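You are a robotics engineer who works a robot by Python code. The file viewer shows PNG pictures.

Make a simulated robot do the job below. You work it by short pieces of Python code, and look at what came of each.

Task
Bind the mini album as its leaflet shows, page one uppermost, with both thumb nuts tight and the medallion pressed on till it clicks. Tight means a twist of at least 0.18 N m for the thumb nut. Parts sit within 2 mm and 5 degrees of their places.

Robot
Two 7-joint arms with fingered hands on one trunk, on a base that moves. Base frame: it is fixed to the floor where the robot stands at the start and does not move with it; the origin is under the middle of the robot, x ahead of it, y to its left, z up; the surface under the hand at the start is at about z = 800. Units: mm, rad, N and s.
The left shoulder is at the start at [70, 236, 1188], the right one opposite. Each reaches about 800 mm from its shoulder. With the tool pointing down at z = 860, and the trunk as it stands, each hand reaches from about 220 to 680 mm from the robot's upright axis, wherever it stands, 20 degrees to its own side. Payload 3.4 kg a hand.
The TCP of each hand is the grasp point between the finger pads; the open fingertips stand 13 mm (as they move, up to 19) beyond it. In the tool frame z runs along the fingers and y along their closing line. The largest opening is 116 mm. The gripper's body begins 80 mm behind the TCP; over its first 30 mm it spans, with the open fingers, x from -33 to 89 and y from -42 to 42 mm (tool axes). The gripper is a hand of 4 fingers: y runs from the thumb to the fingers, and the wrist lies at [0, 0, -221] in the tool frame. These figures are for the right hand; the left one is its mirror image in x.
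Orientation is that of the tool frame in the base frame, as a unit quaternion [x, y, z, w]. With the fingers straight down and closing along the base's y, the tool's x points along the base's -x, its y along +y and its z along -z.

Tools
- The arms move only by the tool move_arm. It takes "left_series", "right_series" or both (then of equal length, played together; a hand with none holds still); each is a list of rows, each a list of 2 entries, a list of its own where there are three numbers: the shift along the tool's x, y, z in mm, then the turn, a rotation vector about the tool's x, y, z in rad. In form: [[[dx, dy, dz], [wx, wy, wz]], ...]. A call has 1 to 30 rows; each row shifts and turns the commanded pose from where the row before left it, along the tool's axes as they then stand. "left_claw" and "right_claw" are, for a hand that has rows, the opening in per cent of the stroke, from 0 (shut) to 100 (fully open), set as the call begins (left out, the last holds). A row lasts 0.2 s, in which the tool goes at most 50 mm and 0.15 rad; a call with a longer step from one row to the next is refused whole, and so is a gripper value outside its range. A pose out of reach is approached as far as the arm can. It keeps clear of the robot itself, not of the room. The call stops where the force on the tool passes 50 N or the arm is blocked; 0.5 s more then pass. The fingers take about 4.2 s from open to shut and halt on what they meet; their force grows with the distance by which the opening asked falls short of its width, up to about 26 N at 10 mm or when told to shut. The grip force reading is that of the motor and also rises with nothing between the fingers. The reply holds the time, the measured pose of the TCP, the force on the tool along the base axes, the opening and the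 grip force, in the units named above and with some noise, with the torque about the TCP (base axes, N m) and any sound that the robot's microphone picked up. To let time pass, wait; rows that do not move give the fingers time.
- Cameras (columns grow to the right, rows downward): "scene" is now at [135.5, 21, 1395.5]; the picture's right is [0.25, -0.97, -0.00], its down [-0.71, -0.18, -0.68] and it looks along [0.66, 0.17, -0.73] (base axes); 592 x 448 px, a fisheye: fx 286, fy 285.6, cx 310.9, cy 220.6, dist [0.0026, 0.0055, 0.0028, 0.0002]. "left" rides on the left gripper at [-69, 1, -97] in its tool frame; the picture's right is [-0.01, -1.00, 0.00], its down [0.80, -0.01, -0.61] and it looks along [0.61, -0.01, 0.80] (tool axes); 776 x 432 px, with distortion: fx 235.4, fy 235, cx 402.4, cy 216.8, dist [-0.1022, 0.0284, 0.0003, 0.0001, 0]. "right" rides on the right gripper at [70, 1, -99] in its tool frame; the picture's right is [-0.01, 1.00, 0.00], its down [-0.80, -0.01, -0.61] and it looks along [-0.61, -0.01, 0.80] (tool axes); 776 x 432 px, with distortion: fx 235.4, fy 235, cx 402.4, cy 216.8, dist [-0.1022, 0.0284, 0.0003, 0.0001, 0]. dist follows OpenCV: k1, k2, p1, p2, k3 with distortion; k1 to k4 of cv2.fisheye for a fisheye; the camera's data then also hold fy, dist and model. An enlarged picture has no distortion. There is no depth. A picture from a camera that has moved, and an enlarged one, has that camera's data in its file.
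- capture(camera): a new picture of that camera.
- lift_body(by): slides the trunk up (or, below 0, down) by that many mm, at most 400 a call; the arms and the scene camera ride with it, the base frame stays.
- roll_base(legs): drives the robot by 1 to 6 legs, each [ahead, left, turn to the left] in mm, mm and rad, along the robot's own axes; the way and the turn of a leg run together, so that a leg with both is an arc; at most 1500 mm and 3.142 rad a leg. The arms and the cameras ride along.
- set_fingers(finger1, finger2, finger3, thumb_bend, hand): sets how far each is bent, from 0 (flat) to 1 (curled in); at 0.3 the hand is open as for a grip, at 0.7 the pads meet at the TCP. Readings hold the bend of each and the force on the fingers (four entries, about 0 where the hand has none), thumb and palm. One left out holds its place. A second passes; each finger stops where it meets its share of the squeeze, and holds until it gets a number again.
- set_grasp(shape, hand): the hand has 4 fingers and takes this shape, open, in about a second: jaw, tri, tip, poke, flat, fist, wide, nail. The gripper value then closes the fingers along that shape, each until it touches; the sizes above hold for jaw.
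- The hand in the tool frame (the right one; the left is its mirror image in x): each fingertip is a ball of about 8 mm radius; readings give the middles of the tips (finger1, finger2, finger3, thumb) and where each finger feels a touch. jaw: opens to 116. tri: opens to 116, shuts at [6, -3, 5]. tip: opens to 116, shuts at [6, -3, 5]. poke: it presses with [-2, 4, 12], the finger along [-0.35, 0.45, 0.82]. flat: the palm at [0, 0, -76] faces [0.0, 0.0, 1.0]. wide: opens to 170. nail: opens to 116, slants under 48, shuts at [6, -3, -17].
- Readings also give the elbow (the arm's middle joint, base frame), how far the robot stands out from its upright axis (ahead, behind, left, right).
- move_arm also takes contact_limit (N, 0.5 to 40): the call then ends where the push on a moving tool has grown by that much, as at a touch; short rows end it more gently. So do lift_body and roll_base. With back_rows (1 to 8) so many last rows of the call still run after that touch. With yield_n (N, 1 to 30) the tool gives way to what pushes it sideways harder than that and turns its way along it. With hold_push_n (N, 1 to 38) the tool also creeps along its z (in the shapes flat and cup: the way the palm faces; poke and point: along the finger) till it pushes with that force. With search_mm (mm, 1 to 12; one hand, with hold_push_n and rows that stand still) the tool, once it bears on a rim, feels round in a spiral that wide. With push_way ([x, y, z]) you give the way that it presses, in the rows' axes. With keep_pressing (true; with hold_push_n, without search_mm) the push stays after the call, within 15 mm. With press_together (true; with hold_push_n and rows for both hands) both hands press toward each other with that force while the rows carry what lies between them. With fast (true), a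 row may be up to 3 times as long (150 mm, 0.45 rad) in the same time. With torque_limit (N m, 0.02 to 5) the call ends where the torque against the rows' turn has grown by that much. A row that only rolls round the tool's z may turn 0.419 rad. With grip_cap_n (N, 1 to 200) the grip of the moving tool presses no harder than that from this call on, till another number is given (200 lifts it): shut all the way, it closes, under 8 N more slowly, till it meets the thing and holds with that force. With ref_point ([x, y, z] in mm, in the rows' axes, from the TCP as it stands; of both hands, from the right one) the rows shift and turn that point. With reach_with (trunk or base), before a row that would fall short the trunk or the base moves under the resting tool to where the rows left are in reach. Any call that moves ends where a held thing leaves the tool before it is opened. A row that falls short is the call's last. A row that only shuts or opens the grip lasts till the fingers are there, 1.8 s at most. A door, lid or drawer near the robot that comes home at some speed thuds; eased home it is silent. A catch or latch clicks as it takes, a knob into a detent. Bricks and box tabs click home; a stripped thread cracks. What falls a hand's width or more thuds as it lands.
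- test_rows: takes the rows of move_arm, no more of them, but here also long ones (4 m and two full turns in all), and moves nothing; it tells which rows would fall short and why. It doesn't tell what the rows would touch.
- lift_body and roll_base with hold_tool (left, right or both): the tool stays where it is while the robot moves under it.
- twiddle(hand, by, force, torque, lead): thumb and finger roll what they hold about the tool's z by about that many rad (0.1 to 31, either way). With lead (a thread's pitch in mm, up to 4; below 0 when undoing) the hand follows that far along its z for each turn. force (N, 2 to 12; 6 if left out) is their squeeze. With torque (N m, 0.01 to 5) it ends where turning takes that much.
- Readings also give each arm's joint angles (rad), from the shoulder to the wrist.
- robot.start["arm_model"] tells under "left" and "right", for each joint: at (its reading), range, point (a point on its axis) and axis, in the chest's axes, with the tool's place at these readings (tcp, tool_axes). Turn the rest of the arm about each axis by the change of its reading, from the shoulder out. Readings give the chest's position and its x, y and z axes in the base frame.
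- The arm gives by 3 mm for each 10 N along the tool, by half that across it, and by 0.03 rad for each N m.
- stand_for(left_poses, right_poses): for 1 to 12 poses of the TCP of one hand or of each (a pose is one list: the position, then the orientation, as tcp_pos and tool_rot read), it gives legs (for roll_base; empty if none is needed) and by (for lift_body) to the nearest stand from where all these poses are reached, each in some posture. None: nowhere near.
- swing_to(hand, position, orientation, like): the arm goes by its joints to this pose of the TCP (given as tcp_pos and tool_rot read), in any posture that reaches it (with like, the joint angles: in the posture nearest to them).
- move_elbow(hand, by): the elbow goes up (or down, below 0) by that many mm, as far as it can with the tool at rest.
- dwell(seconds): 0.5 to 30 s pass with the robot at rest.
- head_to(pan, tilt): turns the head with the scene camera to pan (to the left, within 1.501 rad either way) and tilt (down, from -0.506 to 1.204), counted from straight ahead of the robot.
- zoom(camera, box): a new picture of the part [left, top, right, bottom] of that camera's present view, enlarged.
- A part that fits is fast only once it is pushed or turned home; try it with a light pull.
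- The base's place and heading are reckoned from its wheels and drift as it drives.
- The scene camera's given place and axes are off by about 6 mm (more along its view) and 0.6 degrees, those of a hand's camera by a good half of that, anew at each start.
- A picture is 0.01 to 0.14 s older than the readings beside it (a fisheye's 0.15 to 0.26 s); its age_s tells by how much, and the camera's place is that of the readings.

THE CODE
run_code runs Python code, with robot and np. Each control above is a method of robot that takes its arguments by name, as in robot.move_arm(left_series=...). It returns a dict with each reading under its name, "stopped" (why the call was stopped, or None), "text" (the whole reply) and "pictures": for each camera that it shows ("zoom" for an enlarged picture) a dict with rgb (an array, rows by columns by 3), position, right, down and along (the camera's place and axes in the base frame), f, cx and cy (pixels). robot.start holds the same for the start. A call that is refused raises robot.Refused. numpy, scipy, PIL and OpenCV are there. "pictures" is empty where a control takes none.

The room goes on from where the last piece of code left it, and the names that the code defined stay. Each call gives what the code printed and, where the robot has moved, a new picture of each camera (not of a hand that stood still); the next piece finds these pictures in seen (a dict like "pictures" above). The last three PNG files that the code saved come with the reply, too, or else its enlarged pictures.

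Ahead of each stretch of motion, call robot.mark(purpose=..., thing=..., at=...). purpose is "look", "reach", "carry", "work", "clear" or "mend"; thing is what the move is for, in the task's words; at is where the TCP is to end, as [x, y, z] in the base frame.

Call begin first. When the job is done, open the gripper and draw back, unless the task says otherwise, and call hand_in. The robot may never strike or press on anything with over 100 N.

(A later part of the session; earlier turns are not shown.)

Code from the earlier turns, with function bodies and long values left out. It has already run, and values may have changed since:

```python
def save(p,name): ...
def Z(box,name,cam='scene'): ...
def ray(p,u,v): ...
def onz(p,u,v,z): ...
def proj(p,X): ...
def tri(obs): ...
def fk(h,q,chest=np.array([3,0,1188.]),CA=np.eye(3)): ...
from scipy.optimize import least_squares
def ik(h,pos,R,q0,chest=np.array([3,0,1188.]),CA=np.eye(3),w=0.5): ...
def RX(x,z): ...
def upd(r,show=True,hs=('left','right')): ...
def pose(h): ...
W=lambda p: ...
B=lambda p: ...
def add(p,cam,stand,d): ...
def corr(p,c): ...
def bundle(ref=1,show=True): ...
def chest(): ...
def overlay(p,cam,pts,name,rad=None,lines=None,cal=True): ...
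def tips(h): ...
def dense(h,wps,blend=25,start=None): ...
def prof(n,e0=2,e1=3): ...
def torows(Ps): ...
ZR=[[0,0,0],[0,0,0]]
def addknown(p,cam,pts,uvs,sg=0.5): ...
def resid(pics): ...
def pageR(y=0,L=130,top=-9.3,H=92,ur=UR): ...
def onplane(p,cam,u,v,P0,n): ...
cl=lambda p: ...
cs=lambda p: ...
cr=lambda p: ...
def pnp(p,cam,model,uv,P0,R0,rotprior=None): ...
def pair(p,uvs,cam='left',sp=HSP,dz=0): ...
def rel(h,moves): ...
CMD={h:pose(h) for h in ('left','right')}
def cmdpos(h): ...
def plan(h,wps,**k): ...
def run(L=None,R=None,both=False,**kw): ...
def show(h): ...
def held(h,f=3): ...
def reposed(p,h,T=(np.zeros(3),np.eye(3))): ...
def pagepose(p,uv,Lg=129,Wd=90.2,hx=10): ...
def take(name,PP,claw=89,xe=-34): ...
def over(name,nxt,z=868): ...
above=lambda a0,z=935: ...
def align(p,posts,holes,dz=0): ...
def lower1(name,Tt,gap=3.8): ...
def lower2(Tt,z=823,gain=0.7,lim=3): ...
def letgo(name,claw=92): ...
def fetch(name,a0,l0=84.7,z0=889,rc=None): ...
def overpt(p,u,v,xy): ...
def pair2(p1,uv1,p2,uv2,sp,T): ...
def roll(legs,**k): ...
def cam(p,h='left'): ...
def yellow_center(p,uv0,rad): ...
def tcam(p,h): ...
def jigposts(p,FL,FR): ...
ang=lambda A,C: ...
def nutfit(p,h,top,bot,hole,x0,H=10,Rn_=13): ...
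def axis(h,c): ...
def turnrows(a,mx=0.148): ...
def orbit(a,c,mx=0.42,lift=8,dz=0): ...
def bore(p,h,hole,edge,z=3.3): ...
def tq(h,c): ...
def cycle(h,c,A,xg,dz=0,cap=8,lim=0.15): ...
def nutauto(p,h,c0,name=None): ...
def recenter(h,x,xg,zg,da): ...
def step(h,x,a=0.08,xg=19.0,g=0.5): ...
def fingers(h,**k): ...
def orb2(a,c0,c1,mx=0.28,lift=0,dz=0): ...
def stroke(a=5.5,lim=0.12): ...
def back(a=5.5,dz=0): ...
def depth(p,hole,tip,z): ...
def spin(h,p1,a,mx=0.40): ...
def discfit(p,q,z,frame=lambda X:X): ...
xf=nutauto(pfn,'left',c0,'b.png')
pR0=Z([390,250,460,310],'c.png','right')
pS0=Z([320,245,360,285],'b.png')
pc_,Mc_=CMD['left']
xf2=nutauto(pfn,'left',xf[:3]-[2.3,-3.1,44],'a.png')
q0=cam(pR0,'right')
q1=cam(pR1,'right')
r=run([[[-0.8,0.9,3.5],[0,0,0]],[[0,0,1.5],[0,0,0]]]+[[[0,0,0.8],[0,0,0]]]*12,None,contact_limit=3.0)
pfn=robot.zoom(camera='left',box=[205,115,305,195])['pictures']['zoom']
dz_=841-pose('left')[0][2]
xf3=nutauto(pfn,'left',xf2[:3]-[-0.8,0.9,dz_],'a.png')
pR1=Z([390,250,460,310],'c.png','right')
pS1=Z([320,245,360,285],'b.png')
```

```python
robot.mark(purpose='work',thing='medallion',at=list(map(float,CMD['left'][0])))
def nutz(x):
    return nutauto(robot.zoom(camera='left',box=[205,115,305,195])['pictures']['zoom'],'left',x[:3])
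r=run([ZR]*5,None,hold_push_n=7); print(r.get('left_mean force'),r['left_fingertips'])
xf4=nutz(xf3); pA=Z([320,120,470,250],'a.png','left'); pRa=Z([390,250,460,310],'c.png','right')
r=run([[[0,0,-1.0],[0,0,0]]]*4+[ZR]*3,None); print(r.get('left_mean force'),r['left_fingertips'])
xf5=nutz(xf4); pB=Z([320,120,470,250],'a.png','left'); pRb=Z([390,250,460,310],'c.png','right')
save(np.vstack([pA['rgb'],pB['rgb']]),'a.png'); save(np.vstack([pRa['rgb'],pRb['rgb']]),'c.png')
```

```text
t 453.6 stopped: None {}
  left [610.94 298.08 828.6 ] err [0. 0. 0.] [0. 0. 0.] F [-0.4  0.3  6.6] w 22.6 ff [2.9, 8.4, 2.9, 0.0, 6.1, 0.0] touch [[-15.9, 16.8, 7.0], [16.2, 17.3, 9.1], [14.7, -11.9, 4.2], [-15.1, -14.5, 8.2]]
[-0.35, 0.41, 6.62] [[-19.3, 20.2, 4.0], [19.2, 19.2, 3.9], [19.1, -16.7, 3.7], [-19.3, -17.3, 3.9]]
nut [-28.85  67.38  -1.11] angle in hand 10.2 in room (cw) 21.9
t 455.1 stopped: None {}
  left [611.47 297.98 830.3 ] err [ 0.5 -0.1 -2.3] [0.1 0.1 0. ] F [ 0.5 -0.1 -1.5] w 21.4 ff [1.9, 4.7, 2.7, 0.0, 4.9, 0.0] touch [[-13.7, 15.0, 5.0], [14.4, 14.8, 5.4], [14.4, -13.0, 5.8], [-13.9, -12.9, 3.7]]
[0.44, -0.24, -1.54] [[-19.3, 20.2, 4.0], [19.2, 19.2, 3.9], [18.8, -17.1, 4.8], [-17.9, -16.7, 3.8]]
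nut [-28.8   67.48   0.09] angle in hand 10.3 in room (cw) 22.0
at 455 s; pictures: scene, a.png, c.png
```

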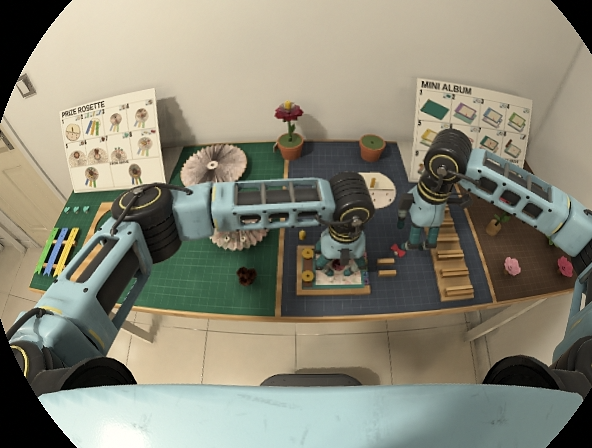

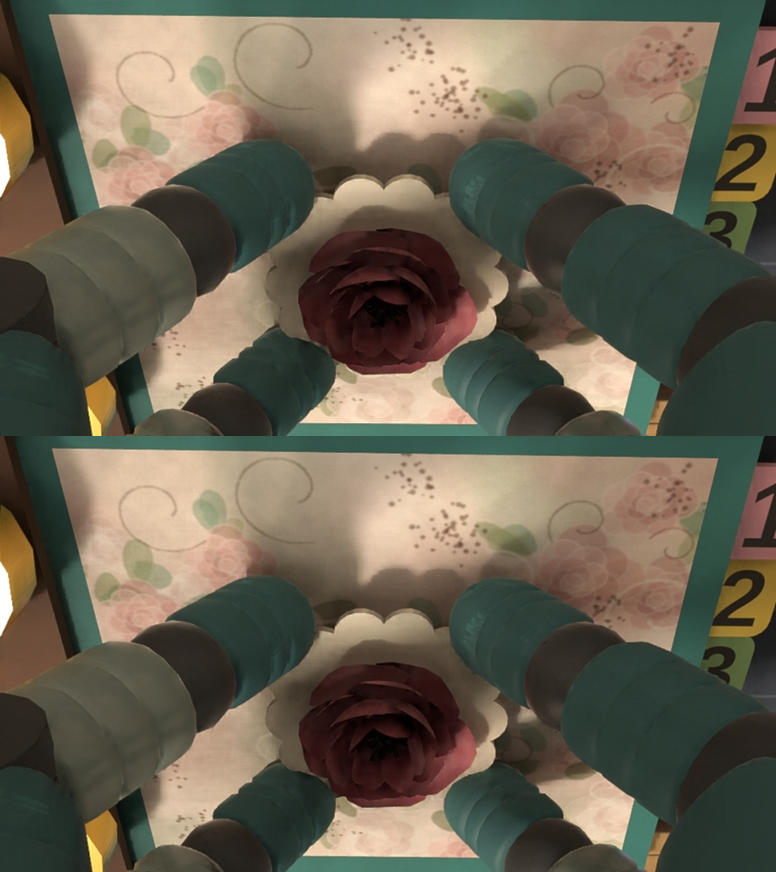

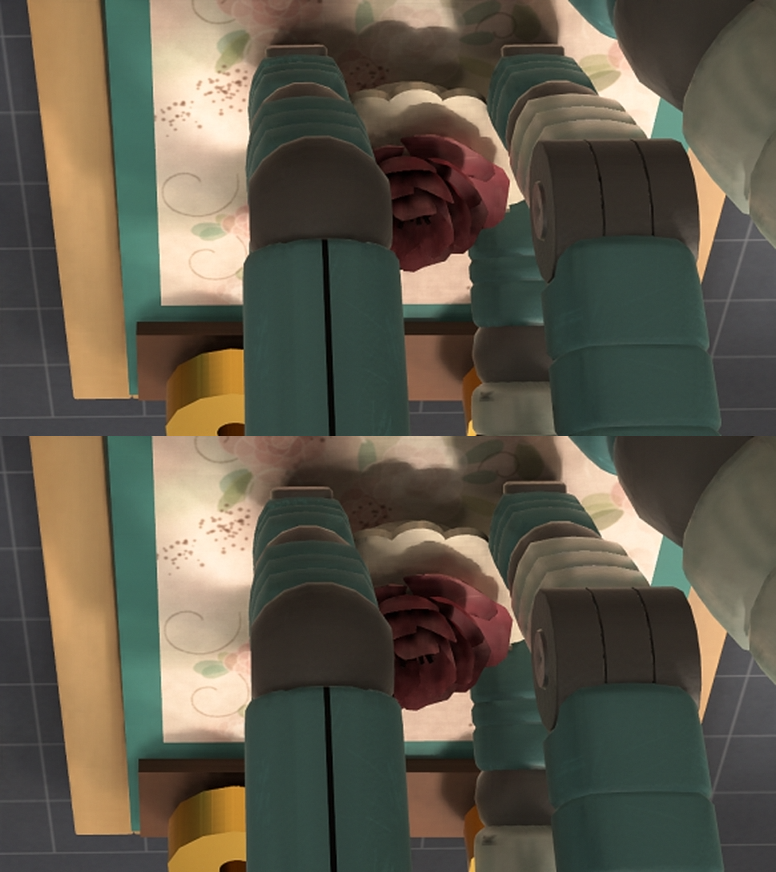

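```python
endL=B([545,440,945])
robot.mark(purpose='clear',thing='medallion',at=list(map(float,endL)))
r=run([[[0,0,0.6],[0,0,0]],ZR,ZR,ZR],None,left_claw=36); print(r['left_fingertips'])
assert max(r['left_finger forces'])<1.0
pc_,Mc_=CMD['left']
L_=plan('left',[(pc_+[0,0,65],Mc_),(endL,Mc_)],step=30)
R_=plan('right',[(B([590,105,945]),CMD['right'][1])],n=len(L_))
r=run(L_,R_)
p2=Z([290,230,380,305],'b.png'); p3=Z([340,215,470,310],'c.png','right')
```

```text
t 456.7 stopped: None {}
  left [611.69 297.92 830.4 ] err [ 0.7 -0.2 -1.6] [0.1 0.1 0. ] F [-0.1  0.1 -0.2] w 43.2 ff [0.1, 0.0, 0.1, 0.0, 0.1, 0.0] touch None
[[-18.8, 29.3, 3.9], [18.2, 29.6, 4.8], [19.6, -29.5, 4.8], [-19.3, -29.2, 4.1]]
t 459.1 stopped: None {}
  left [545.5  440.69 943.8 ] err [ 0.5  0.7 -1.2] [ 0.3 -0.  -0. ] F [ 0.4 -0.3 -1.1] w 43.1 ff [0.0, 0.1, 0.0, 0.0, 0.0, 0.0] touch None
  right [590.15 102.3  943.8 ] err [ 0.2 -2.7 -1.2] [-0.  -0.2  0.1] F [-1.  -0.2  0.7] w 36.9 ff [0.0, 0.1, 0.1, 0.0, 0.0, 0.1] touch None
at 459 s; pictures: scene, right, left, b.png, c.png
```

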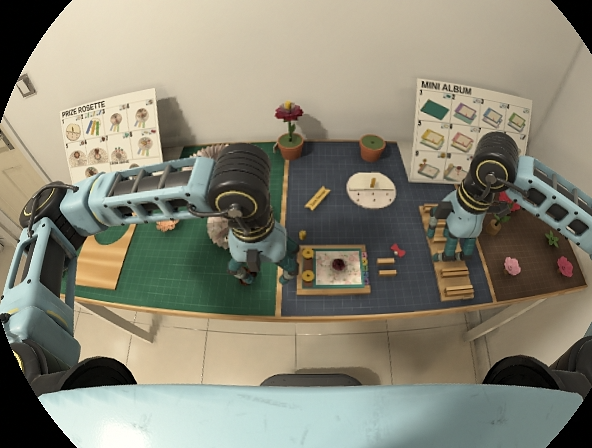

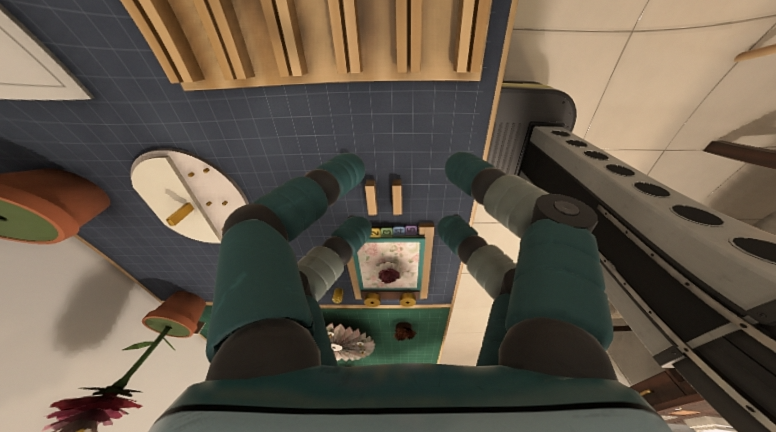

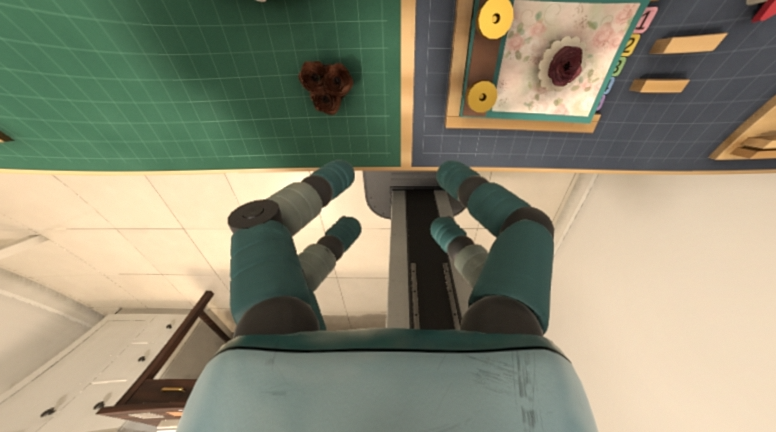

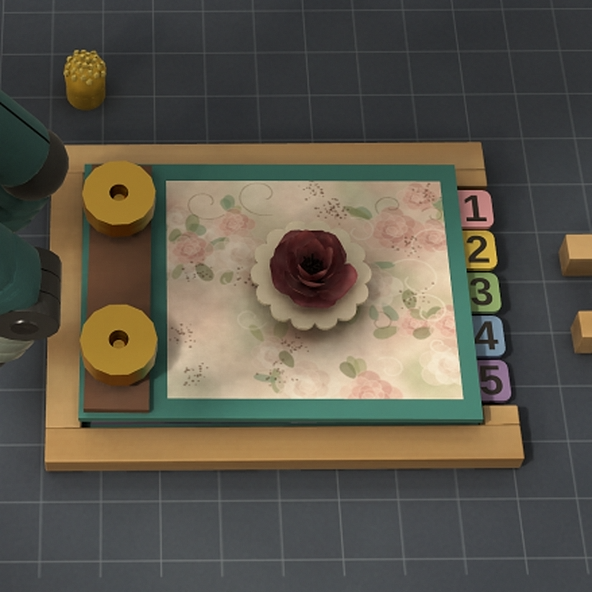

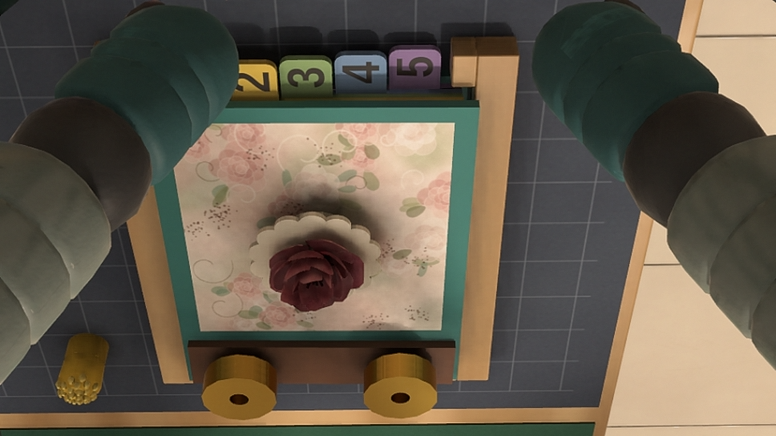

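```python
q=cam(p3,'right'); zc=815.5
cn_=np.array([W(onz(q,u,v,zc)) for u,v in [(454,123),(442,331),(200,330)]]); print(cn_,(cn_[0]+cn_[2])/2)
tp_=[(313,213),(338,217),(361,227),(377,243),(381,260),(287,217),(264,229),(251,246),(251,265)]
for h_ in (7,8.5,10,12):
    Pm=np.array([W(onz(q,u,v,zc+h_)) for u,v in tp_]); s=least_squares(lambda c:np.linalg.norm(Pm[:,:2]-c[:2],axis=1)-21.1,[610,300]); print(h_,s.x,np.abs(s.fun).max())
pl=Z([440,0,670,135],'a.png','left'); pl2=Z([410,120,500,200],'b.png')
```

```text
[[568.82 251.78 815.5 ]
 [569.24 352.19 815.5 ]
 [653.6  350.32 815.5 ]] [611.21 301.05 815.5 ]
7 [611.14 303.68] 0.363394738907715
8.5 [610.99 302.  ] 0.5143993421501705
10 [610.84 300.33] 0.6763682403222759
12 [610.65 298.09] 0.889809149214031
at 459 s; pictures: a.png, b.png
```

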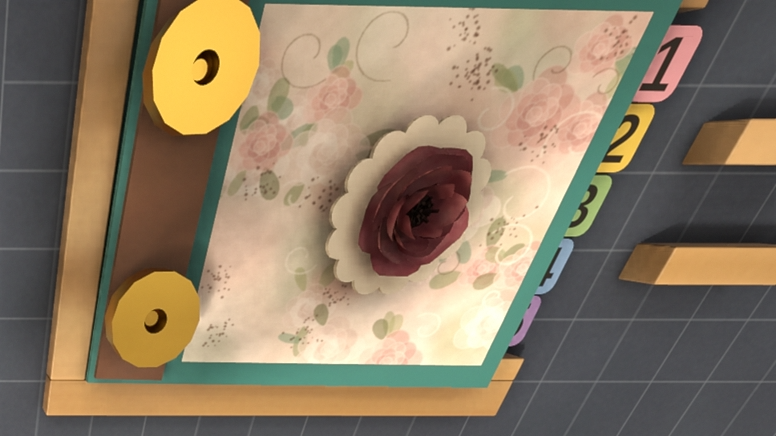

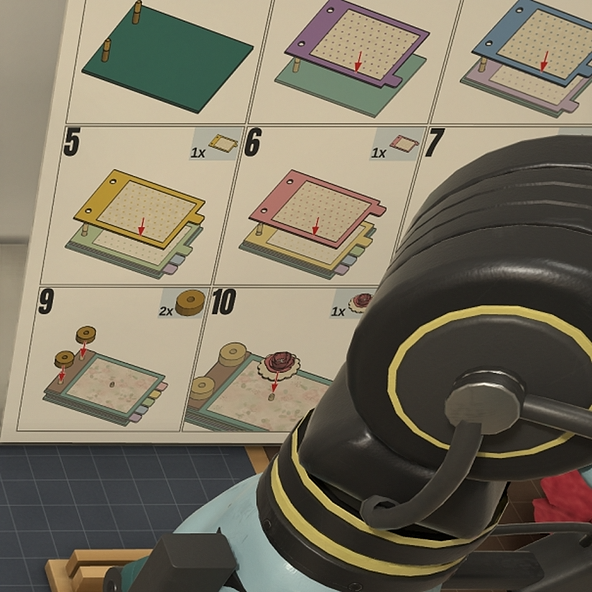

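Request:
hand_in()

```text
Handed in.
```

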